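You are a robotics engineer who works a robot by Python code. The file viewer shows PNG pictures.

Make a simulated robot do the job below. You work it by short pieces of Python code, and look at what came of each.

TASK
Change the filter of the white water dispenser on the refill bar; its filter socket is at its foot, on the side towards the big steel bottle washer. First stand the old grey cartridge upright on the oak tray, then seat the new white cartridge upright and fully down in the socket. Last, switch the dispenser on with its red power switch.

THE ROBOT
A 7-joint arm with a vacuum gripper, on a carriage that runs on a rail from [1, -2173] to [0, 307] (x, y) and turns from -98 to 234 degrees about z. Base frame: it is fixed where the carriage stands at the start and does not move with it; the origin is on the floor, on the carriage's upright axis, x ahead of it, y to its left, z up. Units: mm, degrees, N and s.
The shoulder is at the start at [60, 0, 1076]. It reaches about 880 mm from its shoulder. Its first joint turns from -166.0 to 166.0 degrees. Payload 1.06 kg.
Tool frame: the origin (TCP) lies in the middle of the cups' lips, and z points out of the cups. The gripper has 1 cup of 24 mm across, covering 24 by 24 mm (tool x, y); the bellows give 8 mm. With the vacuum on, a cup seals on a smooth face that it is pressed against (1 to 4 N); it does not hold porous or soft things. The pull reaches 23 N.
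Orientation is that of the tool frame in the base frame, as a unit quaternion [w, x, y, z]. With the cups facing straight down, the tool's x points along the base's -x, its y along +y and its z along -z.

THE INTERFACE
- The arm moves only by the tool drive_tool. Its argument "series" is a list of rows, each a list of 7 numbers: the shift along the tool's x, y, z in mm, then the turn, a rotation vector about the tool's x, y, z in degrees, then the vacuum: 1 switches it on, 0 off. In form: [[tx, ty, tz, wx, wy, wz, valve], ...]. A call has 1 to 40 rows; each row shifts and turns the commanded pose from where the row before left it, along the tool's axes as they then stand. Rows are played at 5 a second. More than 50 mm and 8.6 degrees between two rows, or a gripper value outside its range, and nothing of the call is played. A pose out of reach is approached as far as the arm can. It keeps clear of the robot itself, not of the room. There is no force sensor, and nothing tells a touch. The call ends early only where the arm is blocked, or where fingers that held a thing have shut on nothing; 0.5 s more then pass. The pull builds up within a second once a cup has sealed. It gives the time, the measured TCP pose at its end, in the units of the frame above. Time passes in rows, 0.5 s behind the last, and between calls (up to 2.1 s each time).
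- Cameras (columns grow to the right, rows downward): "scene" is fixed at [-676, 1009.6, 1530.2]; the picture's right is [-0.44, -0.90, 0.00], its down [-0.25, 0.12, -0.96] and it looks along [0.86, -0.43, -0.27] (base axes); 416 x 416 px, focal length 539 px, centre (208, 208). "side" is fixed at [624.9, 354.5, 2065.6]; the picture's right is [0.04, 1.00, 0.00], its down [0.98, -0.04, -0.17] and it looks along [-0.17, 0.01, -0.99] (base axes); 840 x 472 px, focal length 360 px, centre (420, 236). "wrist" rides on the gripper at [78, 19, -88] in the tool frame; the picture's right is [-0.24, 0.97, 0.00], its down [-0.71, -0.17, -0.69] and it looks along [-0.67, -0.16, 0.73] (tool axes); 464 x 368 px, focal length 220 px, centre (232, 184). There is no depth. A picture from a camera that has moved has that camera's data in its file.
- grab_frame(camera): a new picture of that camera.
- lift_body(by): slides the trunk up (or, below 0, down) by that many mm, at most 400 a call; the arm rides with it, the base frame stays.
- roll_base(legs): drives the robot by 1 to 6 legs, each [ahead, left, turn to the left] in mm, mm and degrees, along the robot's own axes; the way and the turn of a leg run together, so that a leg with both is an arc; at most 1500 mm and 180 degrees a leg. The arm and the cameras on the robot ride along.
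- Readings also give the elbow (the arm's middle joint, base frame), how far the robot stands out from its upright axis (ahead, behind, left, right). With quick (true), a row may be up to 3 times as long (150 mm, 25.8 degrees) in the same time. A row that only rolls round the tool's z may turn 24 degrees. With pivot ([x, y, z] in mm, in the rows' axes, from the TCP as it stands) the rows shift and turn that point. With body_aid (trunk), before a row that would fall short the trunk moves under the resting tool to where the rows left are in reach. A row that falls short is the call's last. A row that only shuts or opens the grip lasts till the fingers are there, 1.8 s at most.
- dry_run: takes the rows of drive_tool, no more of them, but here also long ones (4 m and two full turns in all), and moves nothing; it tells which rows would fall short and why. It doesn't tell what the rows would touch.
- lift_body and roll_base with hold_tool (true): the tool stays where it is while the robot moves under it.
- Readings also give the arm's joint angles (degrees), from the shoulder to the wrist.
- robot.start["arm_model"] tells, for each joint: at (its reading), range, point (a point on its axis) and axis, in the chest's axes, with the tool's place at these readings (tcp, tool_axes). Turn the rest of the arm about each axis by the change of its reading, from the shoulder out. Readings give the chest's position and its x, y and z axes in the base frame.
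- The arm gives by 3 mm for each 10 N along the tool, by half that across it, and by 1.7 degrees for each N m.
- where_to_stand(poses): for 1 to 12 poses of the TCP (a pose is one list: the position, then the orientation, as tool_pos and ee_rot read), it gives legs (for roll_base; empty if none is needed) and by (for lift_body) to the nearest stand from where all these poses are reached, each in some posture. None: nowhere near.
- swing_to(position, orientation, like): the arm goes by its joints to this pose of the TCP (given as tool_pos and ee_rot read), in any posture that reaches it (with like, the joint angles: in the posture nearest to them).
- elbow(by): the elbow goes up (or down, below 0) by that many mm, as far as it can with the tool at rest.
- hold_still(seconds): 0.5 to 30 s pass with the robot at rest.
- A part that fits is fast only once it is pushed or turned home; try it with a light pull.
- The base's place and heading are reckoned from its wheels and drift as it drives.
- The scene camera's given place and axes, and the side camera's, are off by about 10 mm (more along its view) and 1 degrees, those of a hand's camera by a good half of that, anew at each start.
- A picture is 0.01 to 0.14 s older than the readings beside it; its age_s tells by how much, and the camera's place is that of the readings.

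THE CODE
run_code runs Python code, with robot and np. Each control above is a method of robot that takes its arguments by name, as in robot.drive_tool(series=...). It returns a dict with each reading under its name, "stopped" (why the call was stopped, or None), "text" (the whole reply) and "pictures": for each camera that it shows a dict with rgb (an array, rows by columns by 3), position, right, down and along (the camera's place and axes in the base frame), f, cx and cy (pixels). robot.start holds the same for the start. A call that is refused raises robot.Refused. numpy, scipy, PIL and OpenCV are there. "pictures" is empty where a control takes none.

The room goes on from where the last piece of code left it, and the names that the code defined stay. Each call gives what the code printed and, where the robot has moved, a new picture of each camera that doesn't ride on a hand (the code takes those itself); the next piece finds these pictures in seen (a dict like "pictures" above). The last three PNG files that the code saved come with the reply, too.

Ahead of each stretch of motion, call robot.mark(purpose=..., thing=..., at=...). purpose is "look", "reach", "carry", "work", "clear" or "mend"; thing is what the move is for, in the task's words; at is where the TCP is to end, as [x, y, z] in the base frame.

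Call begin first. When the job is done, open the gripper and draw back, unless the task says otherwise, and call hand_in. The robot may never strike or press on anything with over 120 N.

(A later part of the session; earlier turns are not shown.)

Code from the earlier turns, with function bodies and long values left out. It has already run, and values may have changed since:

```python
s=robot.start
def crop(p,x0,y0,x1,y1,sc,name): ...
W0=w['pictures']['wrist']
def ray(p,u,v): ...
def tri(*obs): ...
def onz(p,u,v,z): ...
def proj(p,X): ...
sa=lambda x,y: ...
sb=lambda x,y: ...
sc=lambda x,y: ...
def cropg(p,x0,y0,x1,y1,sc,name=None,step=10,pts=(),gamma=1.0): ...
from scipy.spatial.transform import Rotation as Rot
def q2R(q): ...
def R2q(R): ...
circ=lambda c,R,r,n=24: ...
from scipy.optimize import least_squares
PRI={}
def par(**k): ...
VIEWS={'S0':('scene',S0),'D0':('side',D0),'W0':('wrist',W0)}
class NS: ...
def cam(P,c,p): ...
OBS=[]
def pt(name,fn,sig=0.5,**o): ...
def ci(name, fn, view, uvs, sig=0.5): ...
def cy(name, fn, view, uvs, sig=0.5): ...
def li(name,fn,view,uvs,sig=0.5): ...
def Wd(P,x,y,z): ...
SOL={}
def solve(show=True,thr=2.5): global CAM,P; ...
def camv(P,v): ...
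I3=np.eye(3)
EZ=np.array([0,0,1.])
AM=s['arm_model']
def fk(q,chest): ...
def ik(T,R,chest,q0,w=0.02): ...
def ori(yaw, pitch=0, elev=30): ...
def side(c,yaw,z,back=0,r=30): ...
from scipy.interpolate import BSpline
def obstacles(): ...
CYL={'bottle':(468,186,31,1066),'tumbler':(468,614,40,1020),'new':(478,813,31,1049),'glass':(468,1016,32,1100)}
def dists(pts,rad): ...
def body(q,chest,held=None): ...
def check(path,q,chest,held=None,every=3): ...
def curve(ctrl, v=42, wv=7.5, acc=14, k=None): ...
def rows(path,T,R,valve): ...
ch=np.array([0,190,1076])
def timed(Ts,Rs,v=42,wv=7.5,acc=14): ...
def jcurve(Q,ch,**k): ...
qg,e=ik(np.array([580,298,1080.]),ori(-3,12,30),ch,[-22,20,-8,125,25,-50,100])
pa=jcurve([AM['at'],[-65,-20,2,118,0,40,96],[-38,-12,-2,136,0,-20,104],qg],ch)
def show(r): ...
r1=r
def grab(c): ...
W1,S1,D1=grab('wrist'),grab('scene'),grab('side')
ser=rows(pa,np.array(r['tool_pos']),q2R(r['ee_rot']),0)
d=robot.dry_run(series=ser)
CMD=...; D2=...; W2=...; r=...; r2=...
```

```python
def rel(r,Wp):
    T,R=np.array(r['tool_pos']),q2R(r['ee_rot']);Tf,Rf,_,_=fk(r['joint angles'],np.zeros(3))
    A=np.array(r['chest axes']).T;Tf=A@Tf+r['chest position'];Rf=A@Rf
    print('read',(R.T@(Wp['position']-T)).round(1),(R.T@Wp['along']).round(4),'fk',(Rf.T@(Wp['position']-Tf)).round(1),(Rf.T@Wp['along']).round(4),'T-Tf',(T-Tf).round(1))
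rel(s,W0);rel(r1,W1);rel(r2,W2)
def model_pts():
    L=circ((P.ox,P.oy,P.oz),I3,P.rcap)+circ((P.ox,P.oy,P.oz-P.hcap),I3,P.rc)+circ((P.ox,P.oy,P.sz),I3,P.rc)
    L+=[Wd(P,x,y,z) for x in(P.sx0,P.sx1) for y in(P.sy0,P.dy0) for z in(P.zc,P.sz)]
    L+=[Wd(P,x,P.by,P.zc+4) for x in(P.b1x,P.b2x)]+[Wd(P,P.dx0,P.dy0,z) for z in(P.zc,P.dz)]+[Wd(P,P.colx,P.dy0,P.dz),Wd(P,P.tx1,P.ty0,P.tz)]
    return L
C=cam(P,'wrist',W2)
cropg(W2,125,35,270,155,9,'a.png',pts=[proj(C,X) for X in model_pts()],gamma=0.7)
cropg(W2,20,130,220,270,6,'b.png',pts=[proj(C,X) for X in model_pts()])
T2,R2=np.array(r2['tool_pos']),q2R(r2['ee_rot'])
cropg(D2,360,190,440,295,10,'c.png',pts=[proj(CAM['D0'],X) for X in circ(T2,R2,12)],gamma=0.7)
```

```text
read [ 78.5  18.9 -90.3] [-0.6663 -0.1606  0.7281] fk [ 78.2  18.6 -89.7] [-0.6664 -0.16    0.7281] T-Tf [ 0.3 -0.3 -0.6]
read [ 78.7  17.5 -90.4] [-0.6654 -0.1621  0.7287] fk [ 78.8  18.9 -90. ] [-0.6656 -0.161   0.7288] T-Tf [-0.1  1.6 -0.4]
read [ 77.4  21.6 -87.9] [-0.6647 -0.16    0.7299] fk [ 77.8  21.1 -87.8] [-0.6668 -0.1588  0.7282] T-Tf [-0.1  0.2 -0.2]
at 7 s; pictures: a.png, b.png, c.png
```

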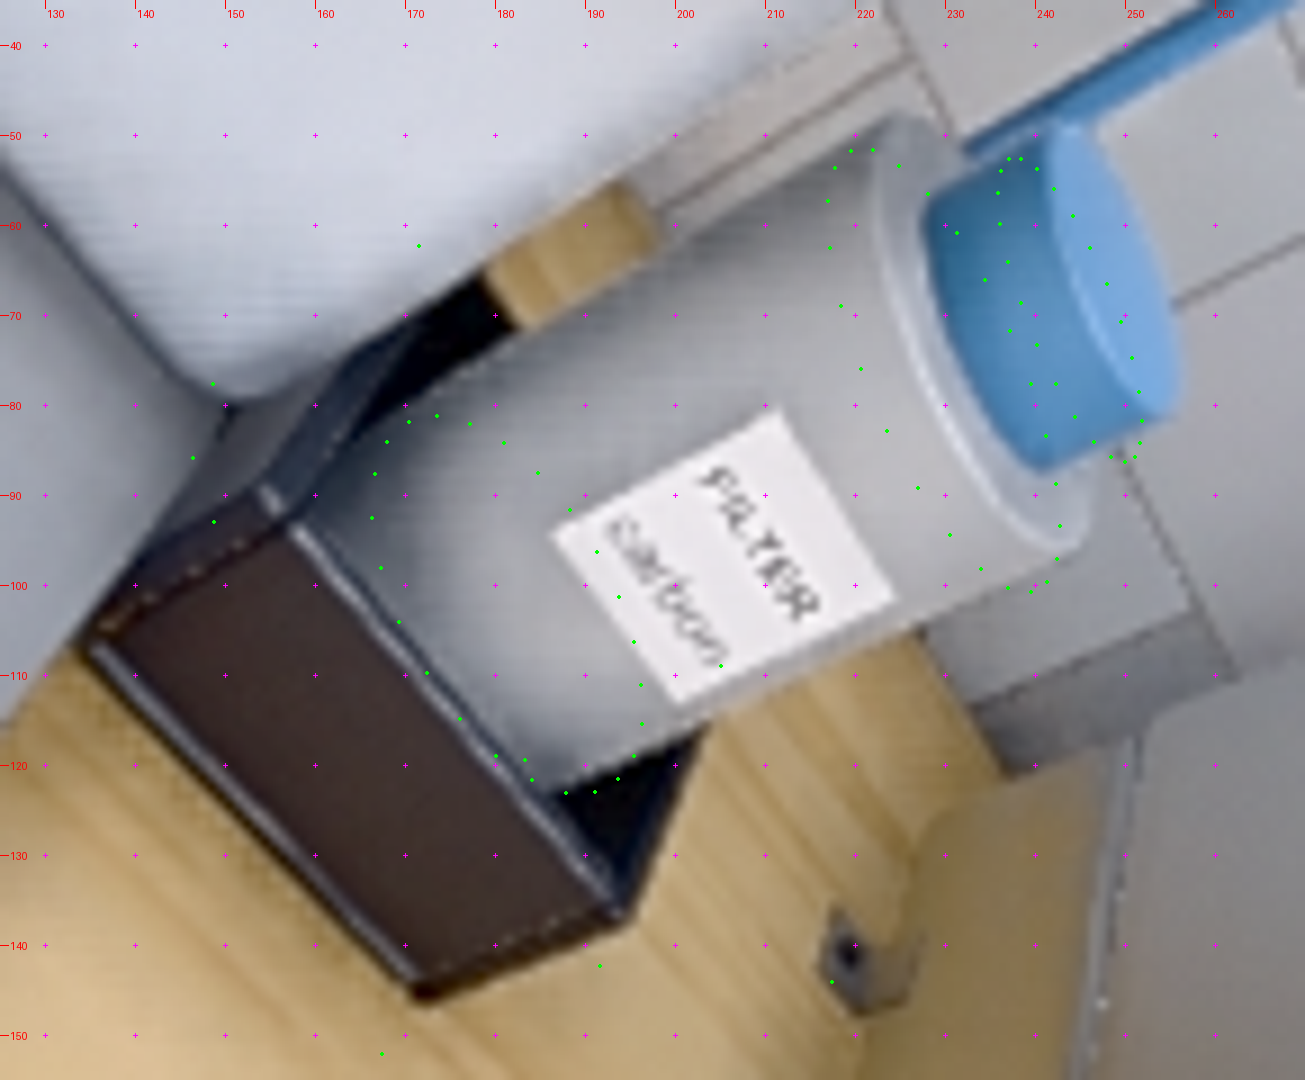

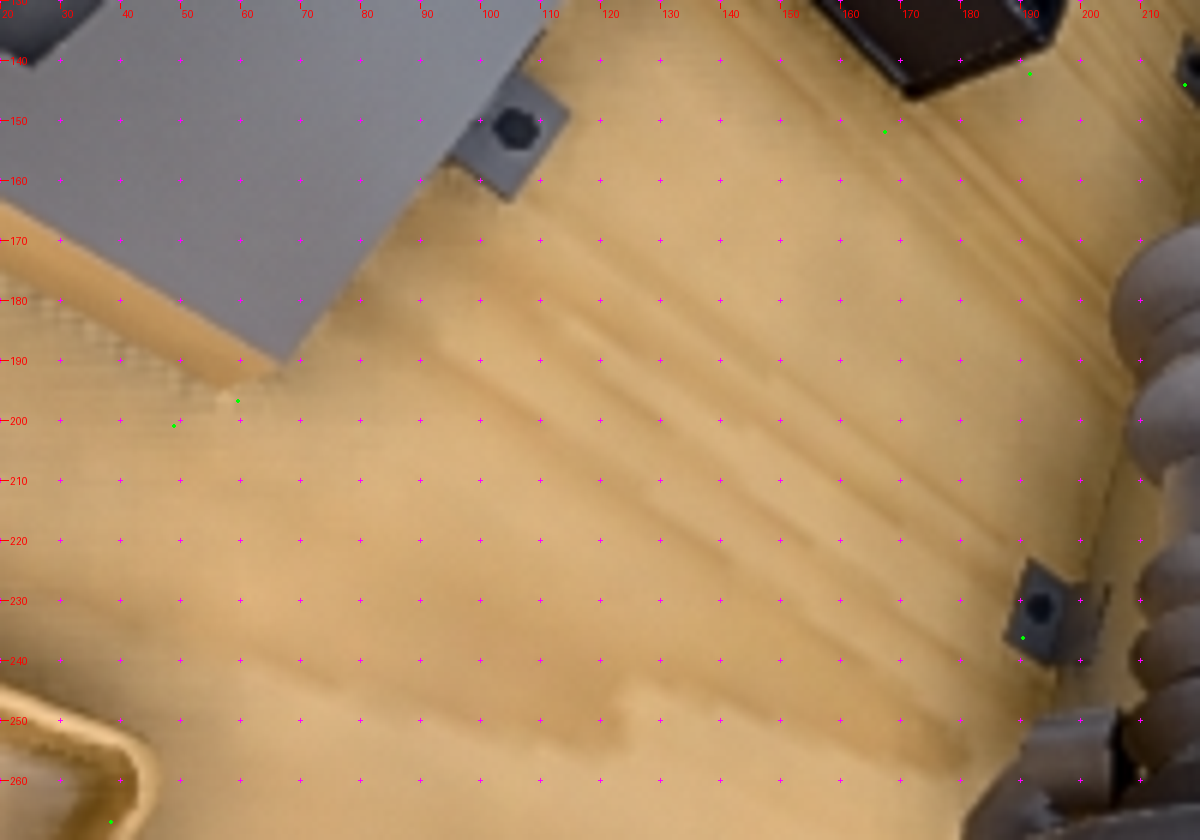

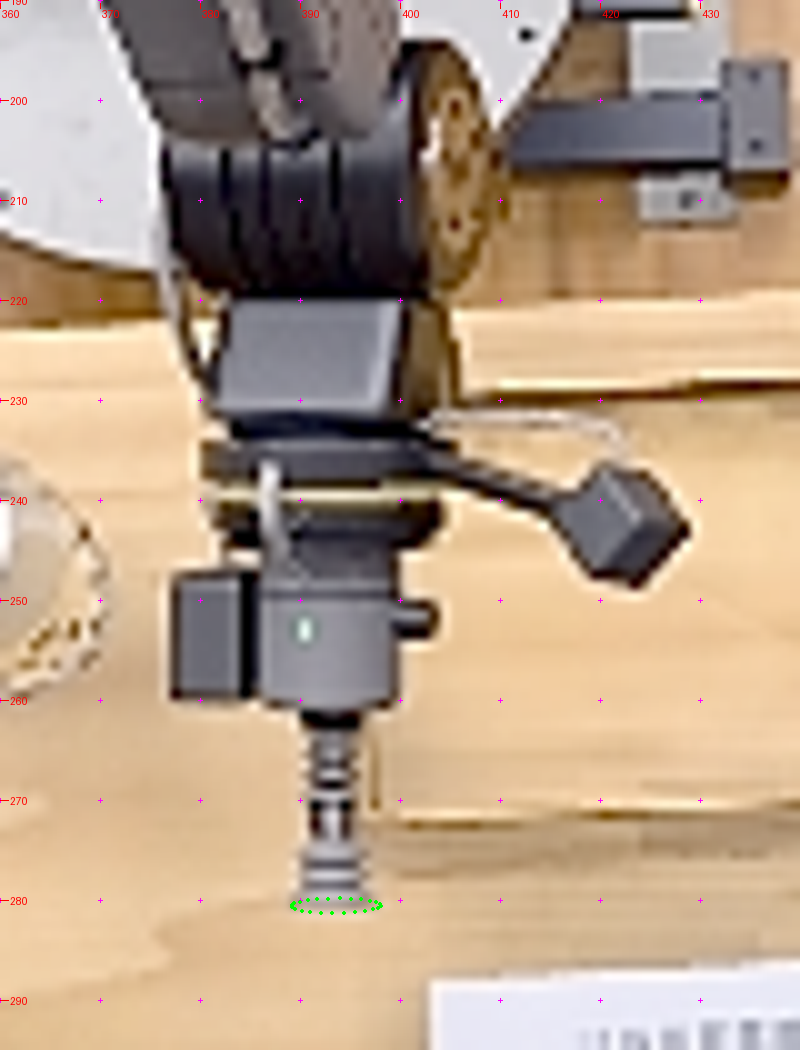

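```python
MNT=np.array([78.2,19.0,-88.4]);MA=Rot.from_matrix(np.stack([[-.2345,.9721,0],[-.708,-.1706,-.6853],[-.6662,-.1606,.7283]],1)).as_matrix()
def tpose(r):
    T,R=np.array(r['tool_pos']),q2R(r['ee_rot']);Tf,Rf,_,_=fk(r['joint angles'],np.zeros(3))
    A=Rot.from_matrix(np.array(r['chest axes']).T).as_matrix();Tf=A@Tf+r['chest position'];Rf=A@Rf
    return (T+Tf)/2,Rot.from_matrix([R,Rf]).mean().as_matrix()
TP={}
def addw(name,r,Wp,sp=0.7):
    T,R=tpose(r);TP[name]=(T,R);VIEWS[name]=('wrist',Wp)
    for i in range(3): PRI[f'_{name}t{i}']=(0.,sp);PRI[f'_{name}r{i}']=(0.,0.1)
def toolv(P,v):
    d=P.__dict__;T,R=TP[v]
    return T+np.array([d.get(f'_{v}t{i}',0) for i in range(3)]),R@Rot.from_rotvec(np.radians([d.get(f'_{v}r{i}',0) for i in range(3)])).as_matrix()
def camv(P,v):
    c,p=VIEWS[v]
    if c=='wrist':
        T,R=toolv(P,v);A=R@MA;p=dict(p,position=T+R@MNT,right=A[:,0],down=A[:,1],along=A[:,2])
    return cam(P,c,p)
addw('W0',s,W0,1.2);addw('W2',r2,W2)
OBS[:]=[o for o in OBS if o[0] not in('tcp','lip')]
pt('tcp',lambda P:toolv(P,'W0')[0],0.6,S0=(382.0,160.6),D0=(384.3,38.8))
par(lipr=(12,0.5),lipz=(-0.5,0.7))
ci('lip',lambda P:(toolv(P,'W0')[0]+toolv(P,'W0')[1][:,2]*P.lipz,toolv(P,'W0')[1],P.lipr),'W0',[(205.2,183),(251.8,183),(228.5,165.7),(211,171.3),(246,171.6)],0.5)
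pt('tcp2',lambda P:toolv(P,'W2')[0],0.5,D0=(393.1,280.5))
par(sy1=316)
pt('dripFR',lambda P:Wd(P,P.dx0,P.dy0,P.dz),W2=(67.3,191))
pt('dripFRb',lambda P:Wd(P,P.dx0,P.dy0,P.zc),1,W2=(57,195.3))
pt('trBR',lambda P:Wd(P,P.tx1,P.ty0,P.tz),2,W2=(48.5,256.5))
pt('b1',lambda P:Wd(P,P.b1x,P.by,P.zc+4),W2=(193.2,231.1))
pt('b2',lambda P:Wd(P,P.b2x,P.by,P.zc+4),W2=(219.4,141.1))
par(b3x=650,b3y=306)
pt('b3',lambda P:Wd(P,P.b3x,P.b3y,P.zc+4),W2=(106,151.5),W0=(267,223.8))
pt('sockFRt',lambda P:Wd(P,P.sx0,P.sy0,P.sz),0.8,W2=(195,137.8))
pt('sockFRb',lambda P:Wd(P,P.sx0,P.sy0,P.zc),0.8,W2=(171.7,147))
pt('sockFLt',lambda P:Wd(P,P.sx0,P.sy1,P.sz),0.8,W2=(153.5,88.5))
pt('sockFLb',lambda P:Wd(P,P.sx0,P.sy1,P.zc),1,W2=(133,105.5))
cy('obody',lambda P:((P.ox,P.oy,1000),EZ,P.rc),'W2',[(170,78.6),(190,67.3),(215,53),(190,121.3),(210,112.5),(235,101)])
ci('ocap',lambda P:((P.ox,P.oy,P.oz),I3,P.rcap),'W2',[(243,48.3),(241.3,55),(245,69.5),(250,78.3),(254.5,81.5),(256.4,75),(253.3,62),(248.5,52.3)])
ci('otop',lambda P:((P.ox,P.oy,P.oz-P.hcap),I3,P.rc),'W2',[(225,47.7),(222,55),(225,70),(230,81.5),(237,92),(243,96),(246,90)],0.8)
_solve=solve
def rep(names):
    print('  '.join(f'{n}={SOL[n]:.1f}' for n in names.split()))
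solve()
```

```text
cost 34.8 n 329
scenet0=3.4±3.6  scener0=-0.9±0.1  scenet1=7.9±2.8  scener1=-0.7±0.1  scenet2=-1.8±5.9  scener2=0.0±0.1  scenef=-0.001  scenek=0.000  sidet0=1.1±2.9  sider0=-0.4±0.3  sidet1=1.0±4.8  sider1=0.8±0.2  sidet2=5.6±4.5  sider2=0.2±0.1  sidef=0.000  sidek=-0.000  wristt0=1.3±0.3  wristr0=-0.2±0.1  wristt1=-1.9±0.6  wristr1=0.2±0.1  wristt2=2.0±1.8  wristr2=-0.2±0.2  wristf=0.003  wristk=0.000  yaw=-0.1±0.2  zc=901.0±1.8  tx0=410.2±1.7  tx1=545.8±1.5  ty0=299.0±1.5  ty1=513.4±1.7  tz=918.4±1.9  tyaw=-0.0±1.0  dx0=597.8±1.3  dy0=317.5±1.2  dy1=575.4±1.5  dz=921.2±1.8  colx=790.4±3.6  fx=638.8±2.2  hz0=1171.4±2.0  hz1=1336.9±2.3  ox=790.3±2.0  oy=274.8±1.3  oz=1055.0±1.2  nx=478.1±1.9  ny=815.2±2.0  nz=1050.3±1.7  rc=30.9±0.3  rcap=20.3±0.4  hcap=19.9±0.5  cux=468.6±1.9  cuy=616.0±1.6  cuz=1020.7±1.8  sx0=749.0±2.1  sx1=832.7±2.4  sy0=233.8±1.4  sz=949.4±1.9  ledy=530.2±1.6  ledz=1225.9±1.6  p0=564.2±1.5  p1=539.7±1.5  pz0=1184.8±1.5  pz1=1235.0±1.5  q0=520.2±1.5  q1=447.3±1.4  qz0=1204.5±1.5  qz1=1224.7±1.4  px=637.8±2.1  b1x=650.2±1.6  b2x=864.8±2.6  by=139.7±1.6  kx=620.4±2.2  ky=496.6±1.5  kz=1285.2±1.7  shy0=705.2±1.9  shx0=596.8±2.1  orx=628.5±2.1  ory=377.6±1.5  orz=1214.5±1.8  _W0t0=0.1±1.2  _W0r0=-0.0±0.1  _W0t1=-0.1±1.1  _W0r1=0.0±0.1  _W0t2=0.3±1.1  _W0r2=0.0±0.1  _W2t0=-0.0±0.7  _W2r0=0.0±0.1  _W2t1=0.0±0.7  _W2r1=-0.0±0.1  _W2t2=-0.0±0.7  _W2r2=-0.0±0.1  lipr=12.3±0.2  lipz=-0.7±0.7  sy1=316.0±1.4  b3x=664.8±1.6  b3y=306.7±1.2
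  res sockFRt D0 [-0.3  2.6]
  res sockFLb W2 [-3.1 -1.1]
at 7 s; pictures: none, as the robot has not moved
```

```python
def onx(p,u,v,x):
    o,d=ray(p,u,v);return (o+d*(x-o[0])/d[0]).round(1)
print([onx(CAM['W2'],u,v,P.ox-31) for u,v in((186,94.5),(211.3,80.2),(224.5,101.3),(200.5,113.3))])
CYL['new']=(P.nx,P.ny,31,1051)
LAST=r2
def go(path,valve,held=None,dry=False,chk=True,start=None):
    global CMD,LAST
    if chk: check(path,LAST['joint angles'],np.array(LAST['chest position']),held,every=100)
    ser=rows(path,*(start or CMD),valve)
    d=robot.dry_run(series=ser);print(len(ser),d['text'])
    if dry or 'every row is in reach' not in d['text']: return None
    r=robot.drive_tool(series=ser);show(r);CMD=path[-1];LAST=r
    T,R=tpose(r);print('err',(T-CMD[0]).round(1),np.degrees(Rot.from_matrix(R@CMD[1].T).as_rotvec()).round(2))
    return r
T,R=tpose(r2);print('err',(T-CMD[0]).round(1),np.degrees(Rot.from_matrix(R@CMD[1].T).as_rotvec()).round(2))
YO=-4
pre=side((P.ox,P.oy),YO,996,22)
pa=curve([[580,298,1080,-3,12,30],[*side((P.ox,P.oy),YO,1000,95),YO,0,30],[*pre,YO,0,30]],v=35)
robot.mark(purpose='reach',thing='old grey cartridge',at=[float(x) for x in side((P.ox,P.oy),YO,996)])
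r3=go(pa,0)
W3,S3,D3=grab('wrist'),grab('scene'),grab('side');addw('W3',r3,W3);C=camv(P,'W3')
cropg(W3,60,50,340,260,4.5,'a.png',step=20,pts=[proj(C,X) for X in model_pts()],gamma=0.8)
```

```text
[array([759.3, 289.8, 975.2]), array([ 759.3,  290.4, 1015.9]), array([ 759.3,  260.2, 1015.8]), array([759.3, 259.2, 975.8])]
err [-0.5 -0.7 -0.6] [-0.05 -0.05  0.05]
0 [ 585.  297. 1075.] [-17.  17.   2. 130.  30. -49.  90.] 0.0
7 [738. 278. 996.] [-13.  49.  -1.  99.  19. -58.  97.] 0.0
{'counter': (48, 7), 'tray': (33, 7), 'drip': (39, 7), 'col': (62, 7), 'sock': (40, 7), 'bottle': (22, 4)}
8 every row is in reach
{'stopped': None, 'time': 8.7, 'tool_pos': [739.0, 276.8, 996.6], 'ee_rot': [0.444, 0.581, 0.403, 0.55], 'joint angles': [-11.7, 48.4, -0.1, 98.9, 18.7, -58.7, 96.3], 'elbow': [327.2, 244.1, 1268.3], 'robot x, y, heading': [1.3, 189.6, 0.1], 'chest position': [-0.7, 190.8, 1076.5]}
err [-0.  -2.   0.5] [-0.13  0.01 -0.17]
at 9 s; pictures: scene, side, a.png
```

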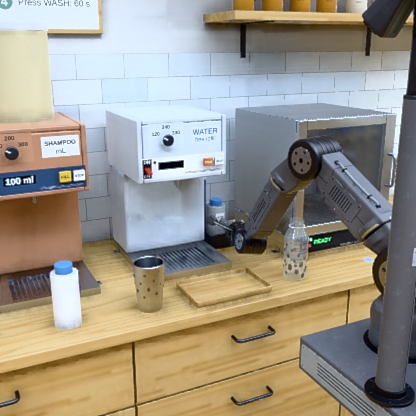

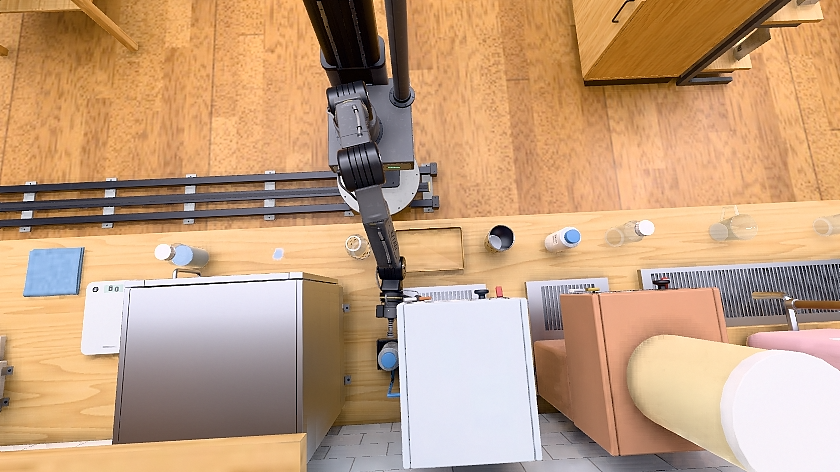

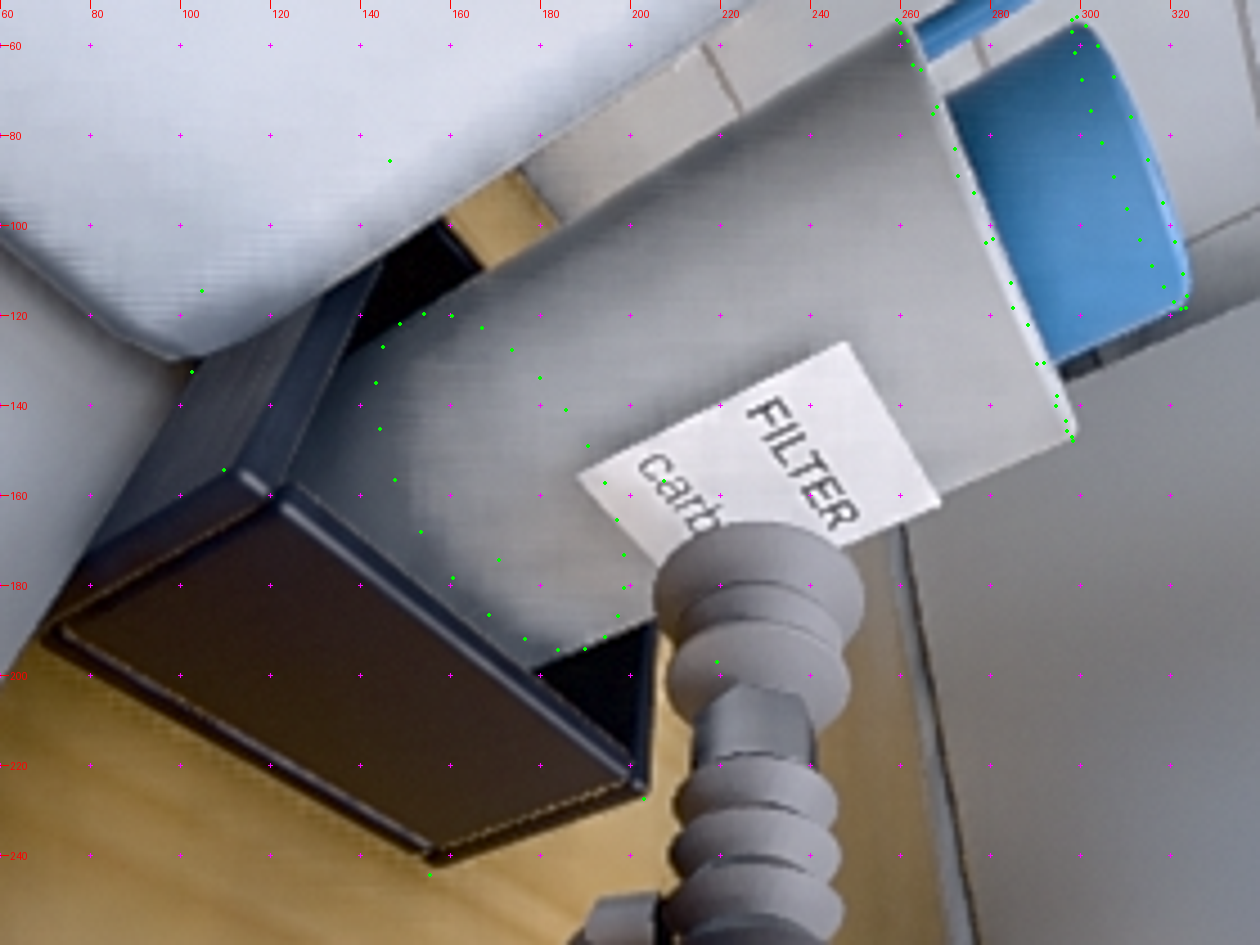

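```python
from scipy.ndimage import map_coordinates
def edge(p,a,b,n=5,w=3):
    a=np.array(a,float);b=np.array(b,float);t=(b-a)/np.linalg.norm(b-a);nn=np.array([-t[1],t[0]]);out=[]
    for u in np.linspace(0,1,n): out.append(edge1(p,a+(b-a)*u,nn,w))
    return out
def edge1(p,c,nn,w=3,L=2):
    im=np.asarray(p['rgb']).astype(float);t=np.array([nn[1],-nn[0]]);ss=np.arange(-w-1,w+1.01,0.1)
    G=np.array(c)[None,None]+ss[:,None,None]*nn+np.linspace(-L,L,5)[None,:,None]*t
    pr=np.stack([map_coordinates(im[...,k],[G[...,1]-.5,G[...,0]-.5],order=1,mode='nearest').mean(1) for k in range(3)],1)
    g=np.linalg.norm(pr[15:]-pr[:-15],axis=1);sm=(ss[15:]+ss[:-15])/2;i=g.argmax();m=(abs(sm-sm[i])<1.0);wt=np.maximum(g[m]-0.6*g[i],0)
    return tuple(np.array(c)+nn*(sm[m]*wt).sum()/wt.sum())
f3=lambda x,y:(60+x/4.5,50+y/4.5)
eL=edge(W3,f3(510,256),f3(880,32),5);eR=edge(W3,f3(550,662),f3(640,624),2)+edge(W3,f3(965,484),f3(1055,444),3)
cy('obody',lambda P:((P.ox,P.oy,1000),EZ,P.rc),'W3',eL+eR)
eC=edge(W3,f3(965,86),f3(1060,30),2)+edge(W3,f3(1110,340),f3(1170,314),2)
cy('ocapside',lambda P:((P.ox,P.oy,1000),EZ,P.rcap),'W3',eC)
ci('ocap',lambda P:((P.ox,P.oy,P.oz),I3,P.rcap-1),'W3',[f3(1133,116),f3(1167,200)],0.8)
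ci('otop',lambda P:((P.ox,P.oy,P.oz-P.hcap),I3,P.rc-1),'W3',edge(W3,f3(965,145),f3(1035,315),2),1)
par(sw=(6,3),lx=759,ly0=260,ly1=290,lz0=975,lz1=1016)
e1=edge(W3,f3(315,496),f3(515,659),3);e2=edge(W3,f3(299,468),f3(345,355),2,2);e3=edge(W3,f3(657,650),f3(652,770),3);e4=edge(W3,f3(70,657),f3(410,854),3);e5=edge(W3,f3(465,857),f3(630,799),3);e6=edge(W3,f3(450,226),f3(478,260),2)
li('s_in_front',lambda P:(Wd(P,P.sx0+P.sw,P.sy0,P.sz),Wd(P,P.sx0+P.sw,P.sy1,P.sz)),'W3',e1,1.5)
li('s_in_left',lambda P:(Wd(P,P.sx0,P.sy1-P.sw,P.sz),Wd(P,P.sx1,P.sy1-P.sw,P.sz)),'W3',e2,1.5)
li('s_out_right',lambda P:(Wd(P,P.sx0,P.sy0,P.sz),Wd(P,P.sx1,P.sy0,P.sz)),'W3',e3,1.5)
li('s_bot_front',lambda P:(Wd(P,P.sx0,P.sy0,P.zc),Wd(P,P.sx0,P.sy1,P.zc)),'W3',e4,1.5)
li('s_FR',lambda P:(Wd(P,P.sx0,P.sy0,P.zc),Wd(P,P.sx0,P.sy0,P.sz)),'W3',e5,1.5)
li('s_back',lambda P:(Wd(P,P.sx1,P.sy0,P.sz),Wd(P,P.sx1,P.sy1,P.sz)),'W3',e6,1.5)
pt('lab1',lambda P:(P.lx,P.ly1,P.lz0),W3=f3(575,476),W2=(186,94.5))
pt('lab2',lambda P:(P.lx,P.ly1,P.lz1),W3=f3(846,340),W2=(211.3,80.2))
pt('lab3',lambda P:(P.lx,P.ly0,P.lz1),W3=f3(943,503),W2=(224.5,101.3))
solve(False);rep('ox oy oz rc rcap hcap sx0 sx1 sy0 sy1 sz sw zc lx ly0 ly1 lz0 lz1 nx ny nz wristt0 wristt1 wristt2 _W3t0 _W3t1 _W3t2')
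T,R=toolv(P,'W3');print(T.round(1),'axis in level tool frame',(Rot.from_euler('Z',-YO,degrees=True).apply(np.array([P.ox,P.oy,T[2]])-T)).round(1), 'cmd',CMD[0])
```

```text
ox=790.9  oy=274.6  oz=1055.6  rc=30.9  rcap=20.0  hcap=19.7  sx0=749.4  sx1=832.9  sy0=233.6  sy1=315.9  sz=949.7  sw=4.1  zc=901.4  lx=759.0  ly0=260.3  ly1=290.1  lz0=976.6  lz1=1016.5  nx=478.4  ny=815.3  nz=1050.6  wristt0=1.3  wristt1=-1.9  wristt2=1.3  _W3t0=-0.3  _W3t1=0.2  _W3t2=-0.4
[738.2 276.7 996.1] axis in level tool frame [52.7  1.7  0. ] cmd [738.45051572 278.47366136 996.        ]
at 9 s; pictures: none, as the robot has not moved
```

```python
CMD=(CMD[0]+[-0.2,-1.5,0],Rot.from_euler('Z',-0.1,degrees=True).as_matrix()@CMD[1])
OC=np.array([P.ox,P.oy])
G=side(OC,YO,996,-3.5,31)
pa=[(side(OC,YO,996,b,31),ori(YO)) for b in(15,8,3,0,-2,-3.5,-3.5,-3.5)]
r4=go(pa,[0,1,1,1,1,1,1,1],chk=False);print(r4['text'])
W4,S4,D4=grab('wrist'),grab('scene'),grab('side');addw('W4',r4,W4);C=camv(P,'W4')
cropg(W4,60,50,360,280,4.2,'a.png',step=20,pts=[proj(C,X) for X in model_pts()],gamma=0.8)
```

```text
8 every row is in reach
{'stopped': None, 'time': 10.4, 'tool_pos': [763.2, 276.1, 998.3], 'ee_rot': [0.445, 0.58, 0.403, 0.551], 'joint angles': [-11.1, 51.2, -0.1, 92.6, 18.7, -55.4, 95.4], 'elbow': [337.9, 244.6, 1257.4], 'robot x, y, heading': [1.3, 189.6, 0.1], 'chest position': [-1.1, 190.7, 1076.5]}
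err [-0.2 -0.6  1.8] [-0.15 -0.15 -0.16]
time: 10.4
tool_pos: [763.2, 276.1, 998.3]
ee_rot: [0.445, 0.58, 0.403, 0.551]
joint angles: [-11.1, 51.2, -0.1, 92.6, 18.7, -55.4, 95.4]
elbow: [337.9, 244.6, 1257.4]
joints allow a turn about the tool's z of: [170.0, -360.0]
trunk travel left (down, up): [-483.0, 107.0]
robot x, y, heading: [1.3, 189.6, 0.1]
stands out: [765.0, 223.0, 326.0, 2574.0]
chest position: [-1.1, 190.7, 1076.5]
chest axes: [[1.0, 0.0015, 0.0002], [-0.0015, 1.0, 0.0], [-0.0002, 0.0, 1.0]]
at 10 s; pictures: scene, side, a.png
```

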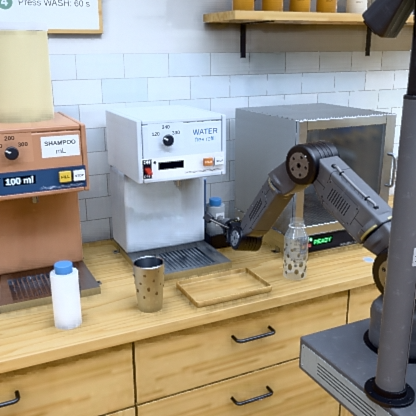

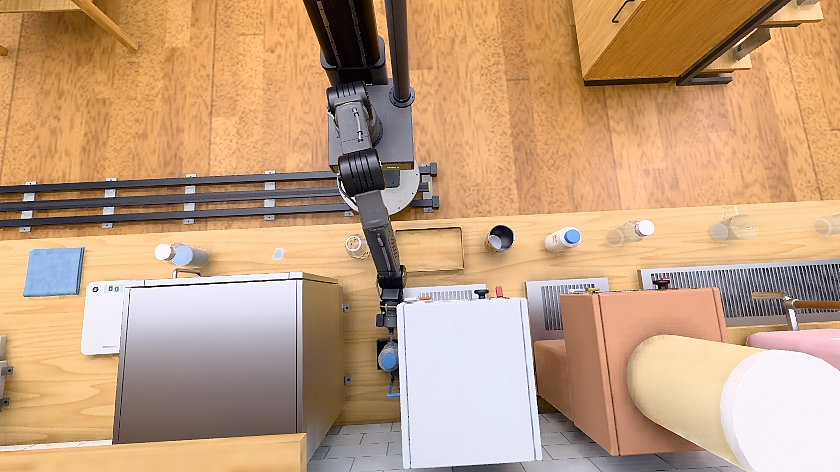

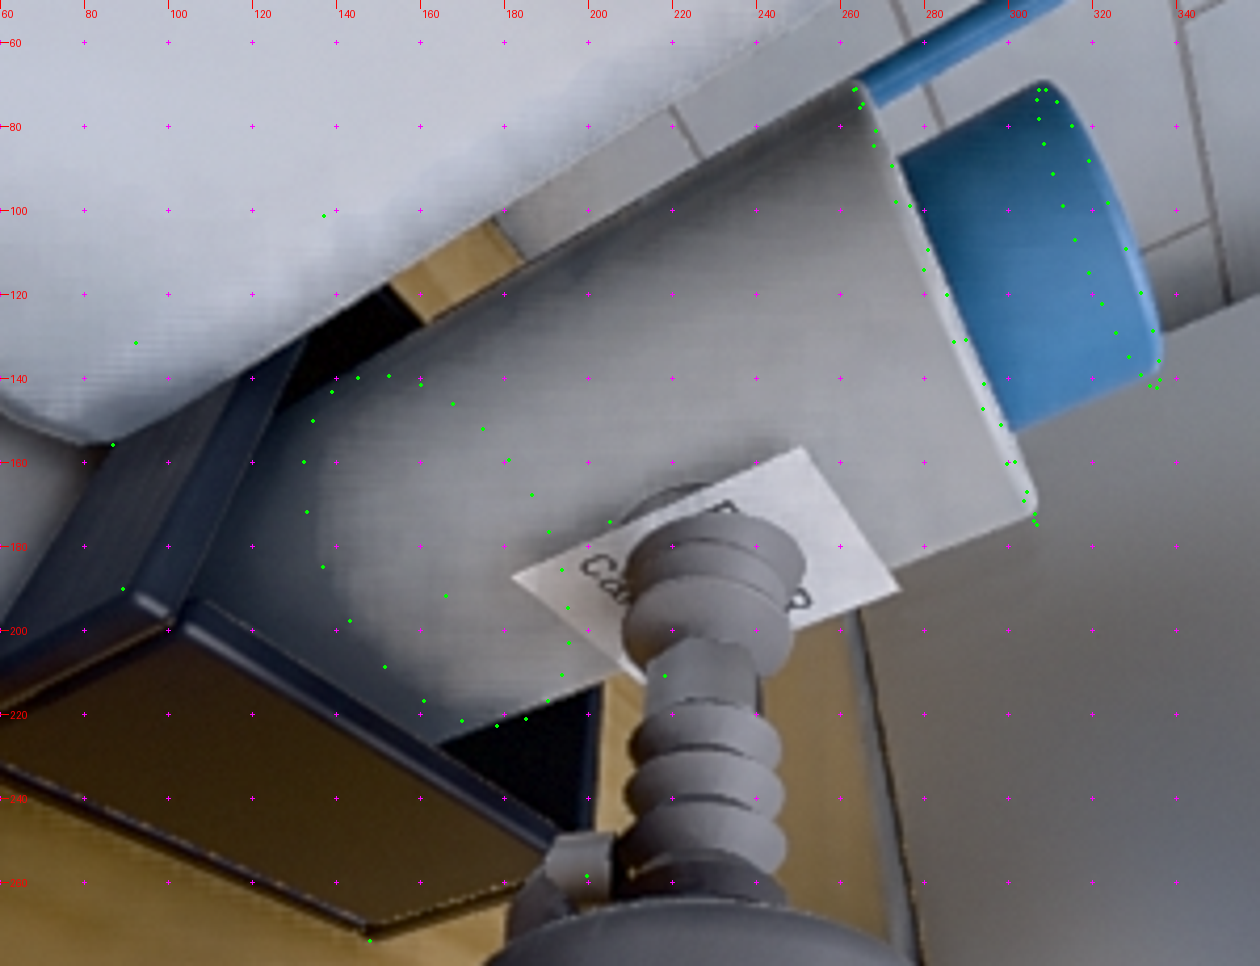

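```python
robot.mark(purpose='carry',thing='old grey cartridge',at=[452,425,997])
pa=[(G+[0,0,dz],ori(YO)) for dz in(1,4,9,13,15)]
r5=go(pa,1,chk=False)
W5,S5,D5=grab('wrist'),grab('scene'),grab('side');addw('W5',r5,W5);C=camv(P,'W5')
cropg(W5,60,50,360,280,4.2,'a.png',step=20,pts=[proj(C,X) for X in model_pts()],gamma=0.8)
```

```text
5 every row is in reach
{'stopped': None, 'time': 11.7, 'tool_pos': [763.6, 276.4, 1012.4], 'ee_rot': [0.444, 0.582, 0.405, 0.549], 'joint angles': [-11.0, 49.1, 0.0, 93.3, 19.1, -53.8, 94.7], 'elbow': [326.4, 244.6, 1265.4], 'robot x, y, heading': [1.3, 189.6, 0.1], 'chest position': [-0.7, 190.8, 1076.5]}
err [-0.  -0.6  1.2] [-0.18  0.22 -0.18]
at 12 s; pictures: scene, side, a.png
```

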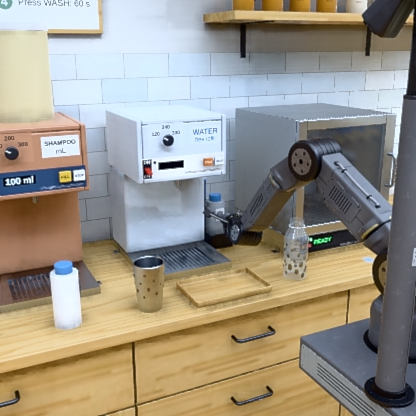

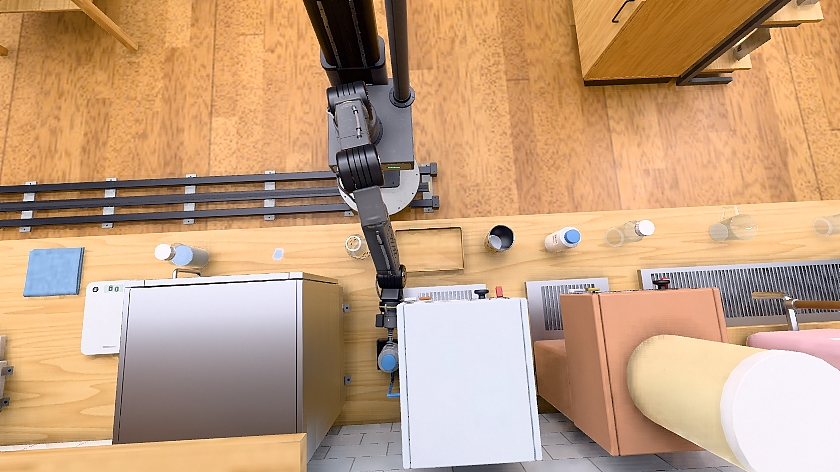

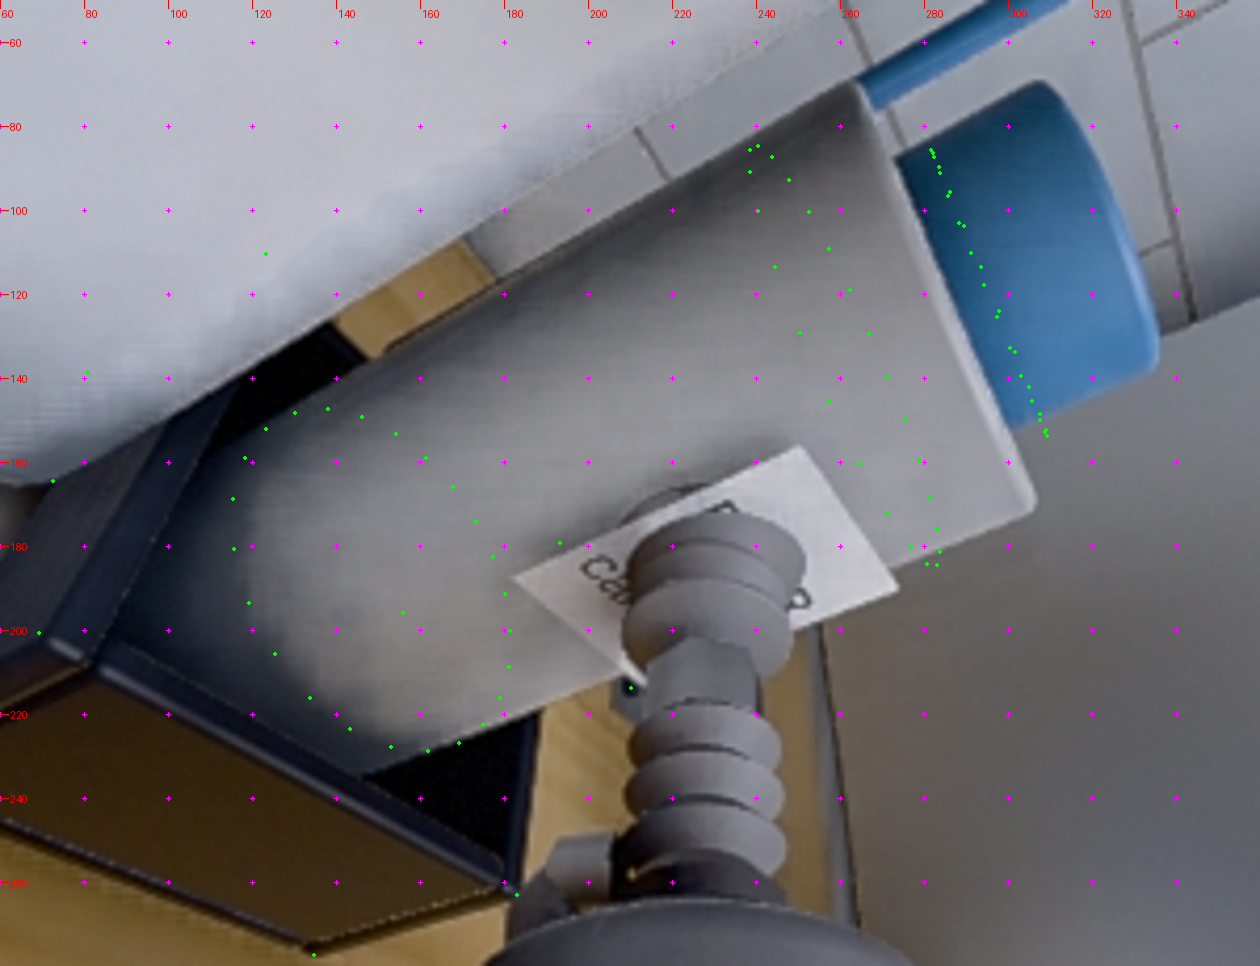

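```python
TR=np.array([480.,425.])
H=side(TR,0,1016,-3.5,31)
ctrl=[[*(G+[0,0,15]),YO,0,30],[*(G+[0,0,45]),YO,0,30],[*(G+[0,-1,72]),YO,0,30],[*(G+[-60,0,72]),YO,0,30],[630,305,1066,-3,0,30],[H[0]+8,H[1]-4,1055,0,0,30],[*H,0,0,30]]
pa=curve(ctrl,v=32,acc=8)
for T,R in pa: 
    q,e=ik(T,R,ch,LAST['joint angles']);d=dists(*body(q,ch,91));print(T.round(0),{n:round(float(v)) for n,v in d.items() if v<30})
```

```text
[ 763.  277. 1016.] {'counter': 23, 'drip': 13, 'col': 13, 'sock': 0}
[ 763.  276. 1028.] {'drip': 20, 'col': 13, 'sock': 0}
[ 763.  276. 1049.] {'col': 13, 'sock': 8}
[ 747.  276. 1067.] {'col': 18, 'head': 28, 'sock': 26}
[ 716.  277. 1068.] {'head': 28, 'sock': 27, 'bottle': 28}
[ 685.  284. 1067.] {'sock': 27, 'bottle': 23}
[ 655.  296. 1067.] {}
[ 627.  310. 1065.] {}
[ 600.  327. 1064.] {}
[ 574.  344. 1062.] {}
[ 547.  361. 1061.] {}
[ 521.  379. 1058.] {}
[ 496.  397. 1053.] {}
[ 473.  412. 1043.] {}
[ 460.  421. 1031.] {'tray': 22}
[ 454.  424. 1021.] {'counter': 28, 'tray': 11}
[ 452.  425. 1016.] {'counter': 24, 'tray': 6}
at 12 s; pictures: none, as the robot has not moved
```

```python
r6=go(pa,1,chk=False)
W6,S6,D6=grab('wrist'),grab('scene'),grab('side');addw('W6',r6,W6);C=camv(P,'W6')
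tp=[Wd(P,x,y,z) for x in np.linspace(P.tx0,P.tx1,8) for y in(P.ty0,P.ty1) for z in(P.zc,P.tz)]+[Wd(P,x,y,z) for y in np.linspace(P.ty0,P.ty1,12) for x in(P.tx0,P.tx1) for z in(P.zc,P.tz)]
cropg(W6,0,40,350,368,3.6,'a.png',step=20,pts=[proj(C,X) for X in tp])
cropg(D6,365,325,415,385,16,'b.png',step=5,gamma=0.45)
cropg(S6,150,180,290,320,8,'c.png',gamma=0.7)
```

```text
17 every row is in reach
{'stopped': None, 'time': 15.6, 'tool_pos': [452.1, 421.7, 1017.1], 'ee_rot': [0.422, 0.567, 0.424, 0.566], 'joint angles': [-34.8, 29.7, 15.6, 139.0, 47.9, -87.4, 92.3], 'elbow': [213.7, 313.0, 1348.3], 'robot x, y, heading': [1.3, 189.6, 0.1], 'chest position': [-0.8, 190.8, 1076.4]}
err [-0.9 -2.9  1.1] [0.09 0.15 0.11]
at 16 s; pictures: scene, side, a.png, b.png, c.png
```

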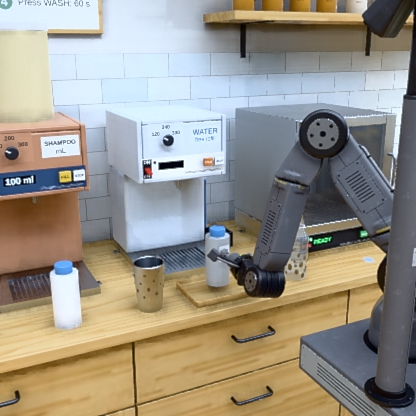

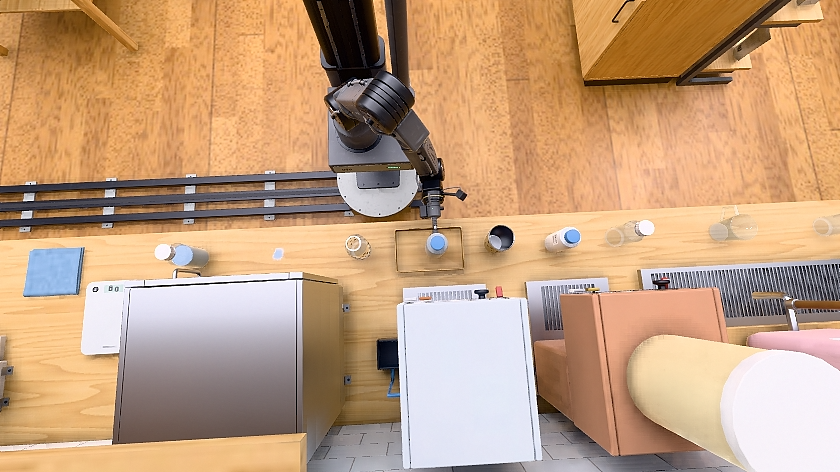

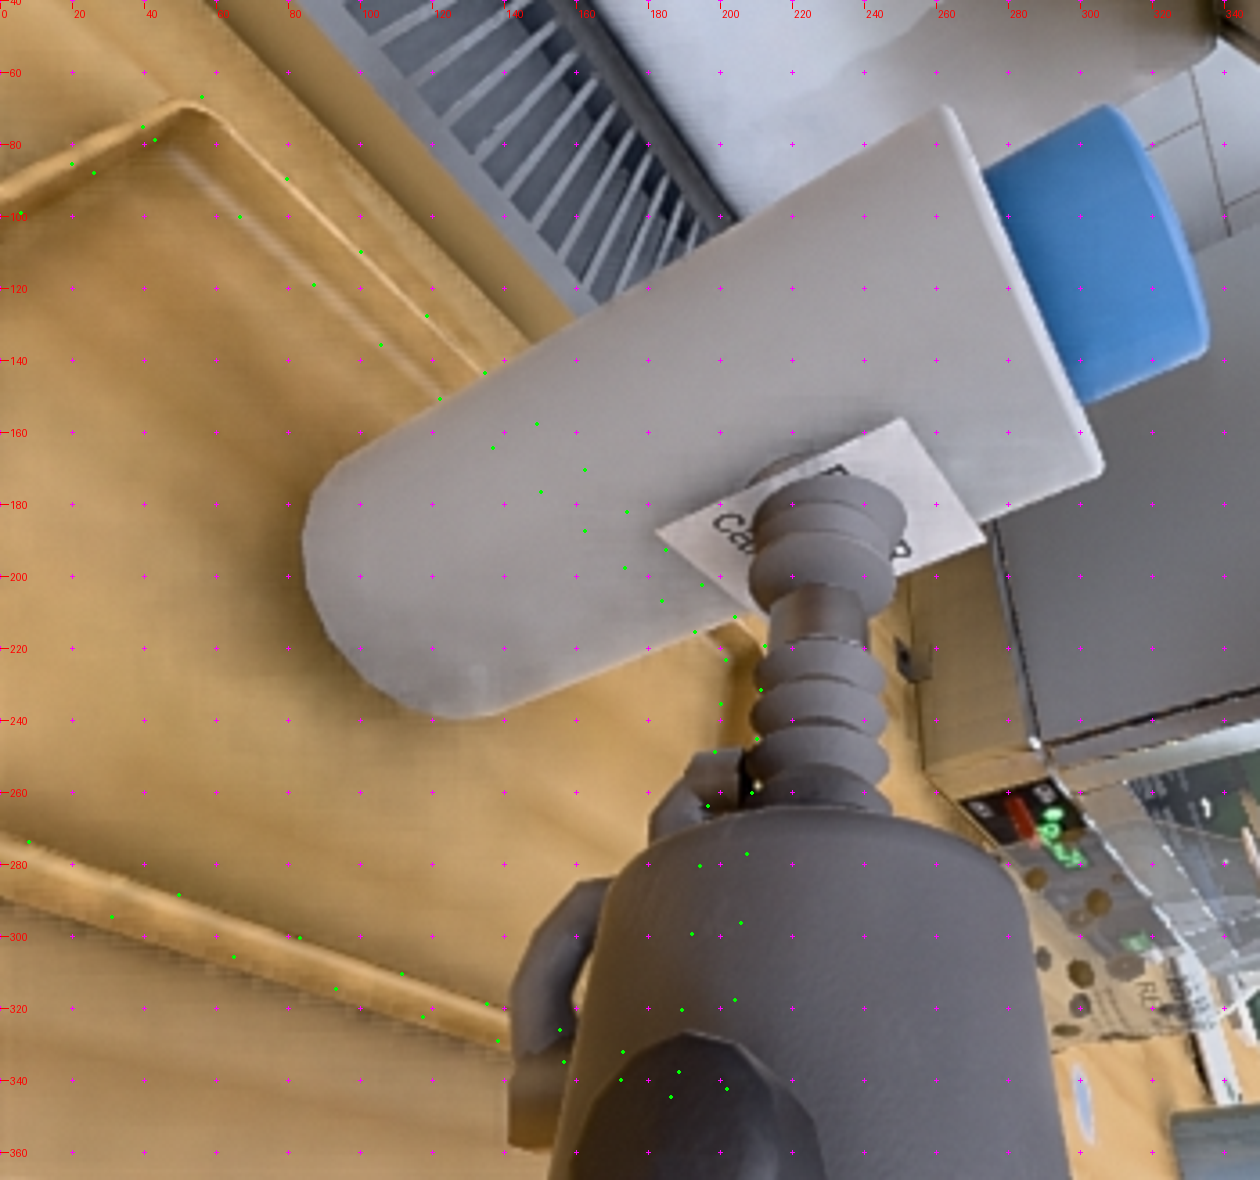

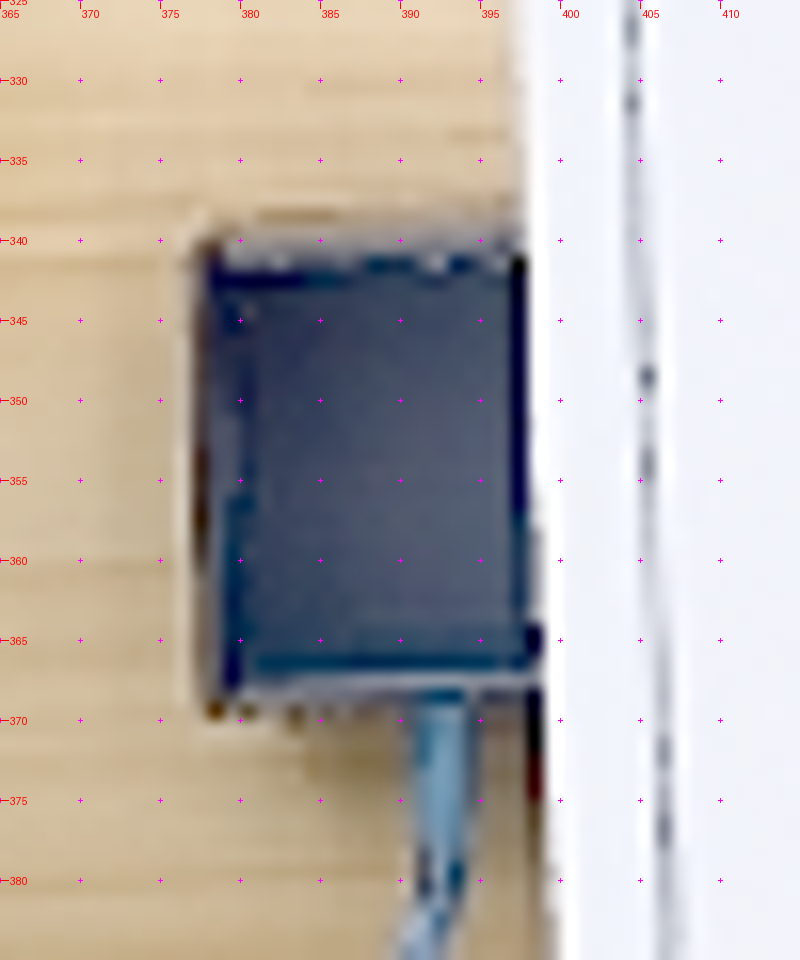

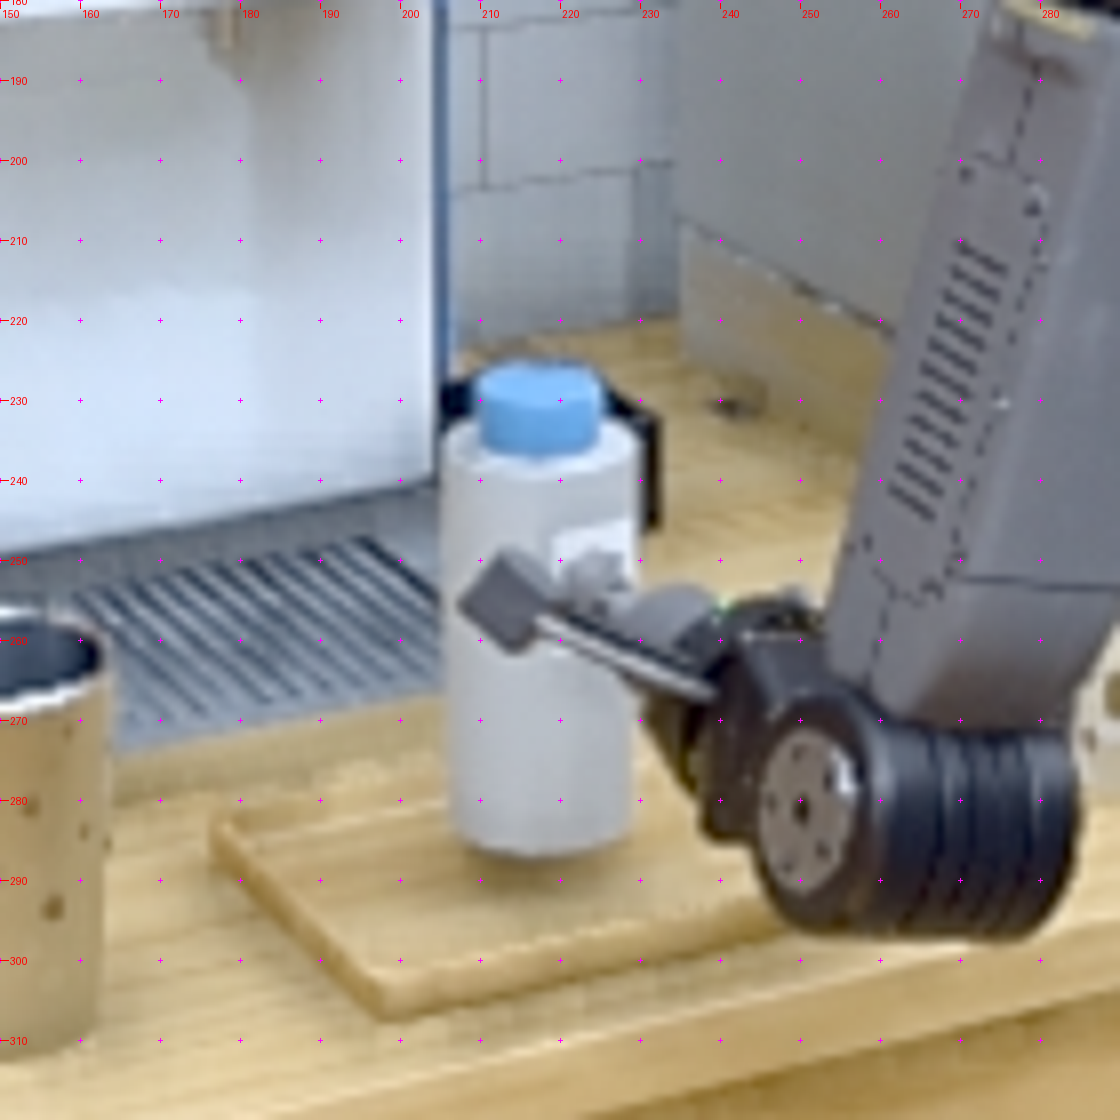

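```python
f6=lambda x,y:(x/3.6,40+y/3.6)
C=camv(P,'W6')
def fitcart(C,sil,bot=(),cap=(),x0=None,L=150,others=()):
    # pose of a cartridge: bottom centre + tilt
    def geo(x):
        R=Rot.from_rotvec(np.radians([x[3],x[4],0])).as_matrix();return x[:3],R
    n0=len(OBS);cur={}
    Cs={}
    for i,(Cc,sl,bt,cp) in enumerate([(C,sil,bot,cap)]+list(others)):
        Cs[i]=Cc
        if len(sl): cy('t',lambda P_:(cur['b'],cur['R'][:,2],P.rc),i,sl)
        if len(bt): ci('t',lambda P_:(cur['b']+cur['R'][:,2]*0.5,cur['R'],P.rc-0.5),i,bt)
        if len(cp): ci('t',lambda P_:(cur['b']+cur['R'][:,2]*L,cur['R'],P.rcap-1),i,cp)
    ob=OBS[n0:];del OBS[n0:]
    def f(x):
        cur['b'],cur['R']=geo(x);return np.concatenate([o[2](P,Cs[o[1]]) for o in ob]+[x[3:]/5])
    o=least_squares(f,np.r_[x0,0,0],loss='soft_l1');print('cart bottom',o.x[:3].round(1),'tilt',o.x[3:].round(2),'rms px',(o.fun.std()*.5).round(2))
    return geo(o.x)
sil=edge(W6,f6(370,442),f6(910,120),6)+edge(W6,f6(530,702),f6(700,630),3)+edge(W6,f6(1010,512),f6(1080,483),2)
bot=[f6(302,540),f6(312,600),f6(350,665),f6(405,706),f6(315,487)]
cap=[f6(1160,184),f6(1195,275)]
b,Rc=fitcart(C,sil,bot,cap,[480,423,925])
T,R=toolv(P,'W6');print('tcp',T.round(1))
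print('rim bright',[onz(C,*f6(x,y),P.tz) for x,y in((300,195),(450,340))])
for xi in(540,542,544): print(xi,'floor edge',[onx(C,*f6(x,y),xi) for x,y in((200,172),(300,264),(420,375))],'rim',onx(C,*f6(300,195),xi))
print('front bottom',[onz(C,*f6(x,y),P.zc) for x,y in((20,905),(250,975),(480,1045))])
cropg(W6,20,55,150,165,9,'a.png')
```

```text
cart bottom [478.4 424.2 925.4] tilt [0.27 1.16] rms px 0.66
tcp [ 451.6  422.1 1017.1]
rim bright [array([545.7, 490.6, 918.7]), array([545.9, 447.6, 918.7])]
540 floor edge [array([540. , 504.4, 908.9]), array([540. , 480.5, 908.8]), array([540. , 445.6, 908.4])] rim [540.  490.6 923.2]
542 floor edge [array([542. , 504.6, 907.2]), array([542. , 480.3, 907. ]), array([542. , 445.1, 906.7])] rim [542.  490.6 921.6]
544 floor edge [array([544. , 504.7, 905.5]), array([544. , 480.2, 905.3]), array([544. , 444.6, 905. ])] rim [544.  490.6 920. ]
front bottom [array([408.8, 447.4, 901.4]), array([408.9, 412.8, 901.4]), array([408.9, 362.6, 901.4])]
at 16 s; pictures: a.png
```

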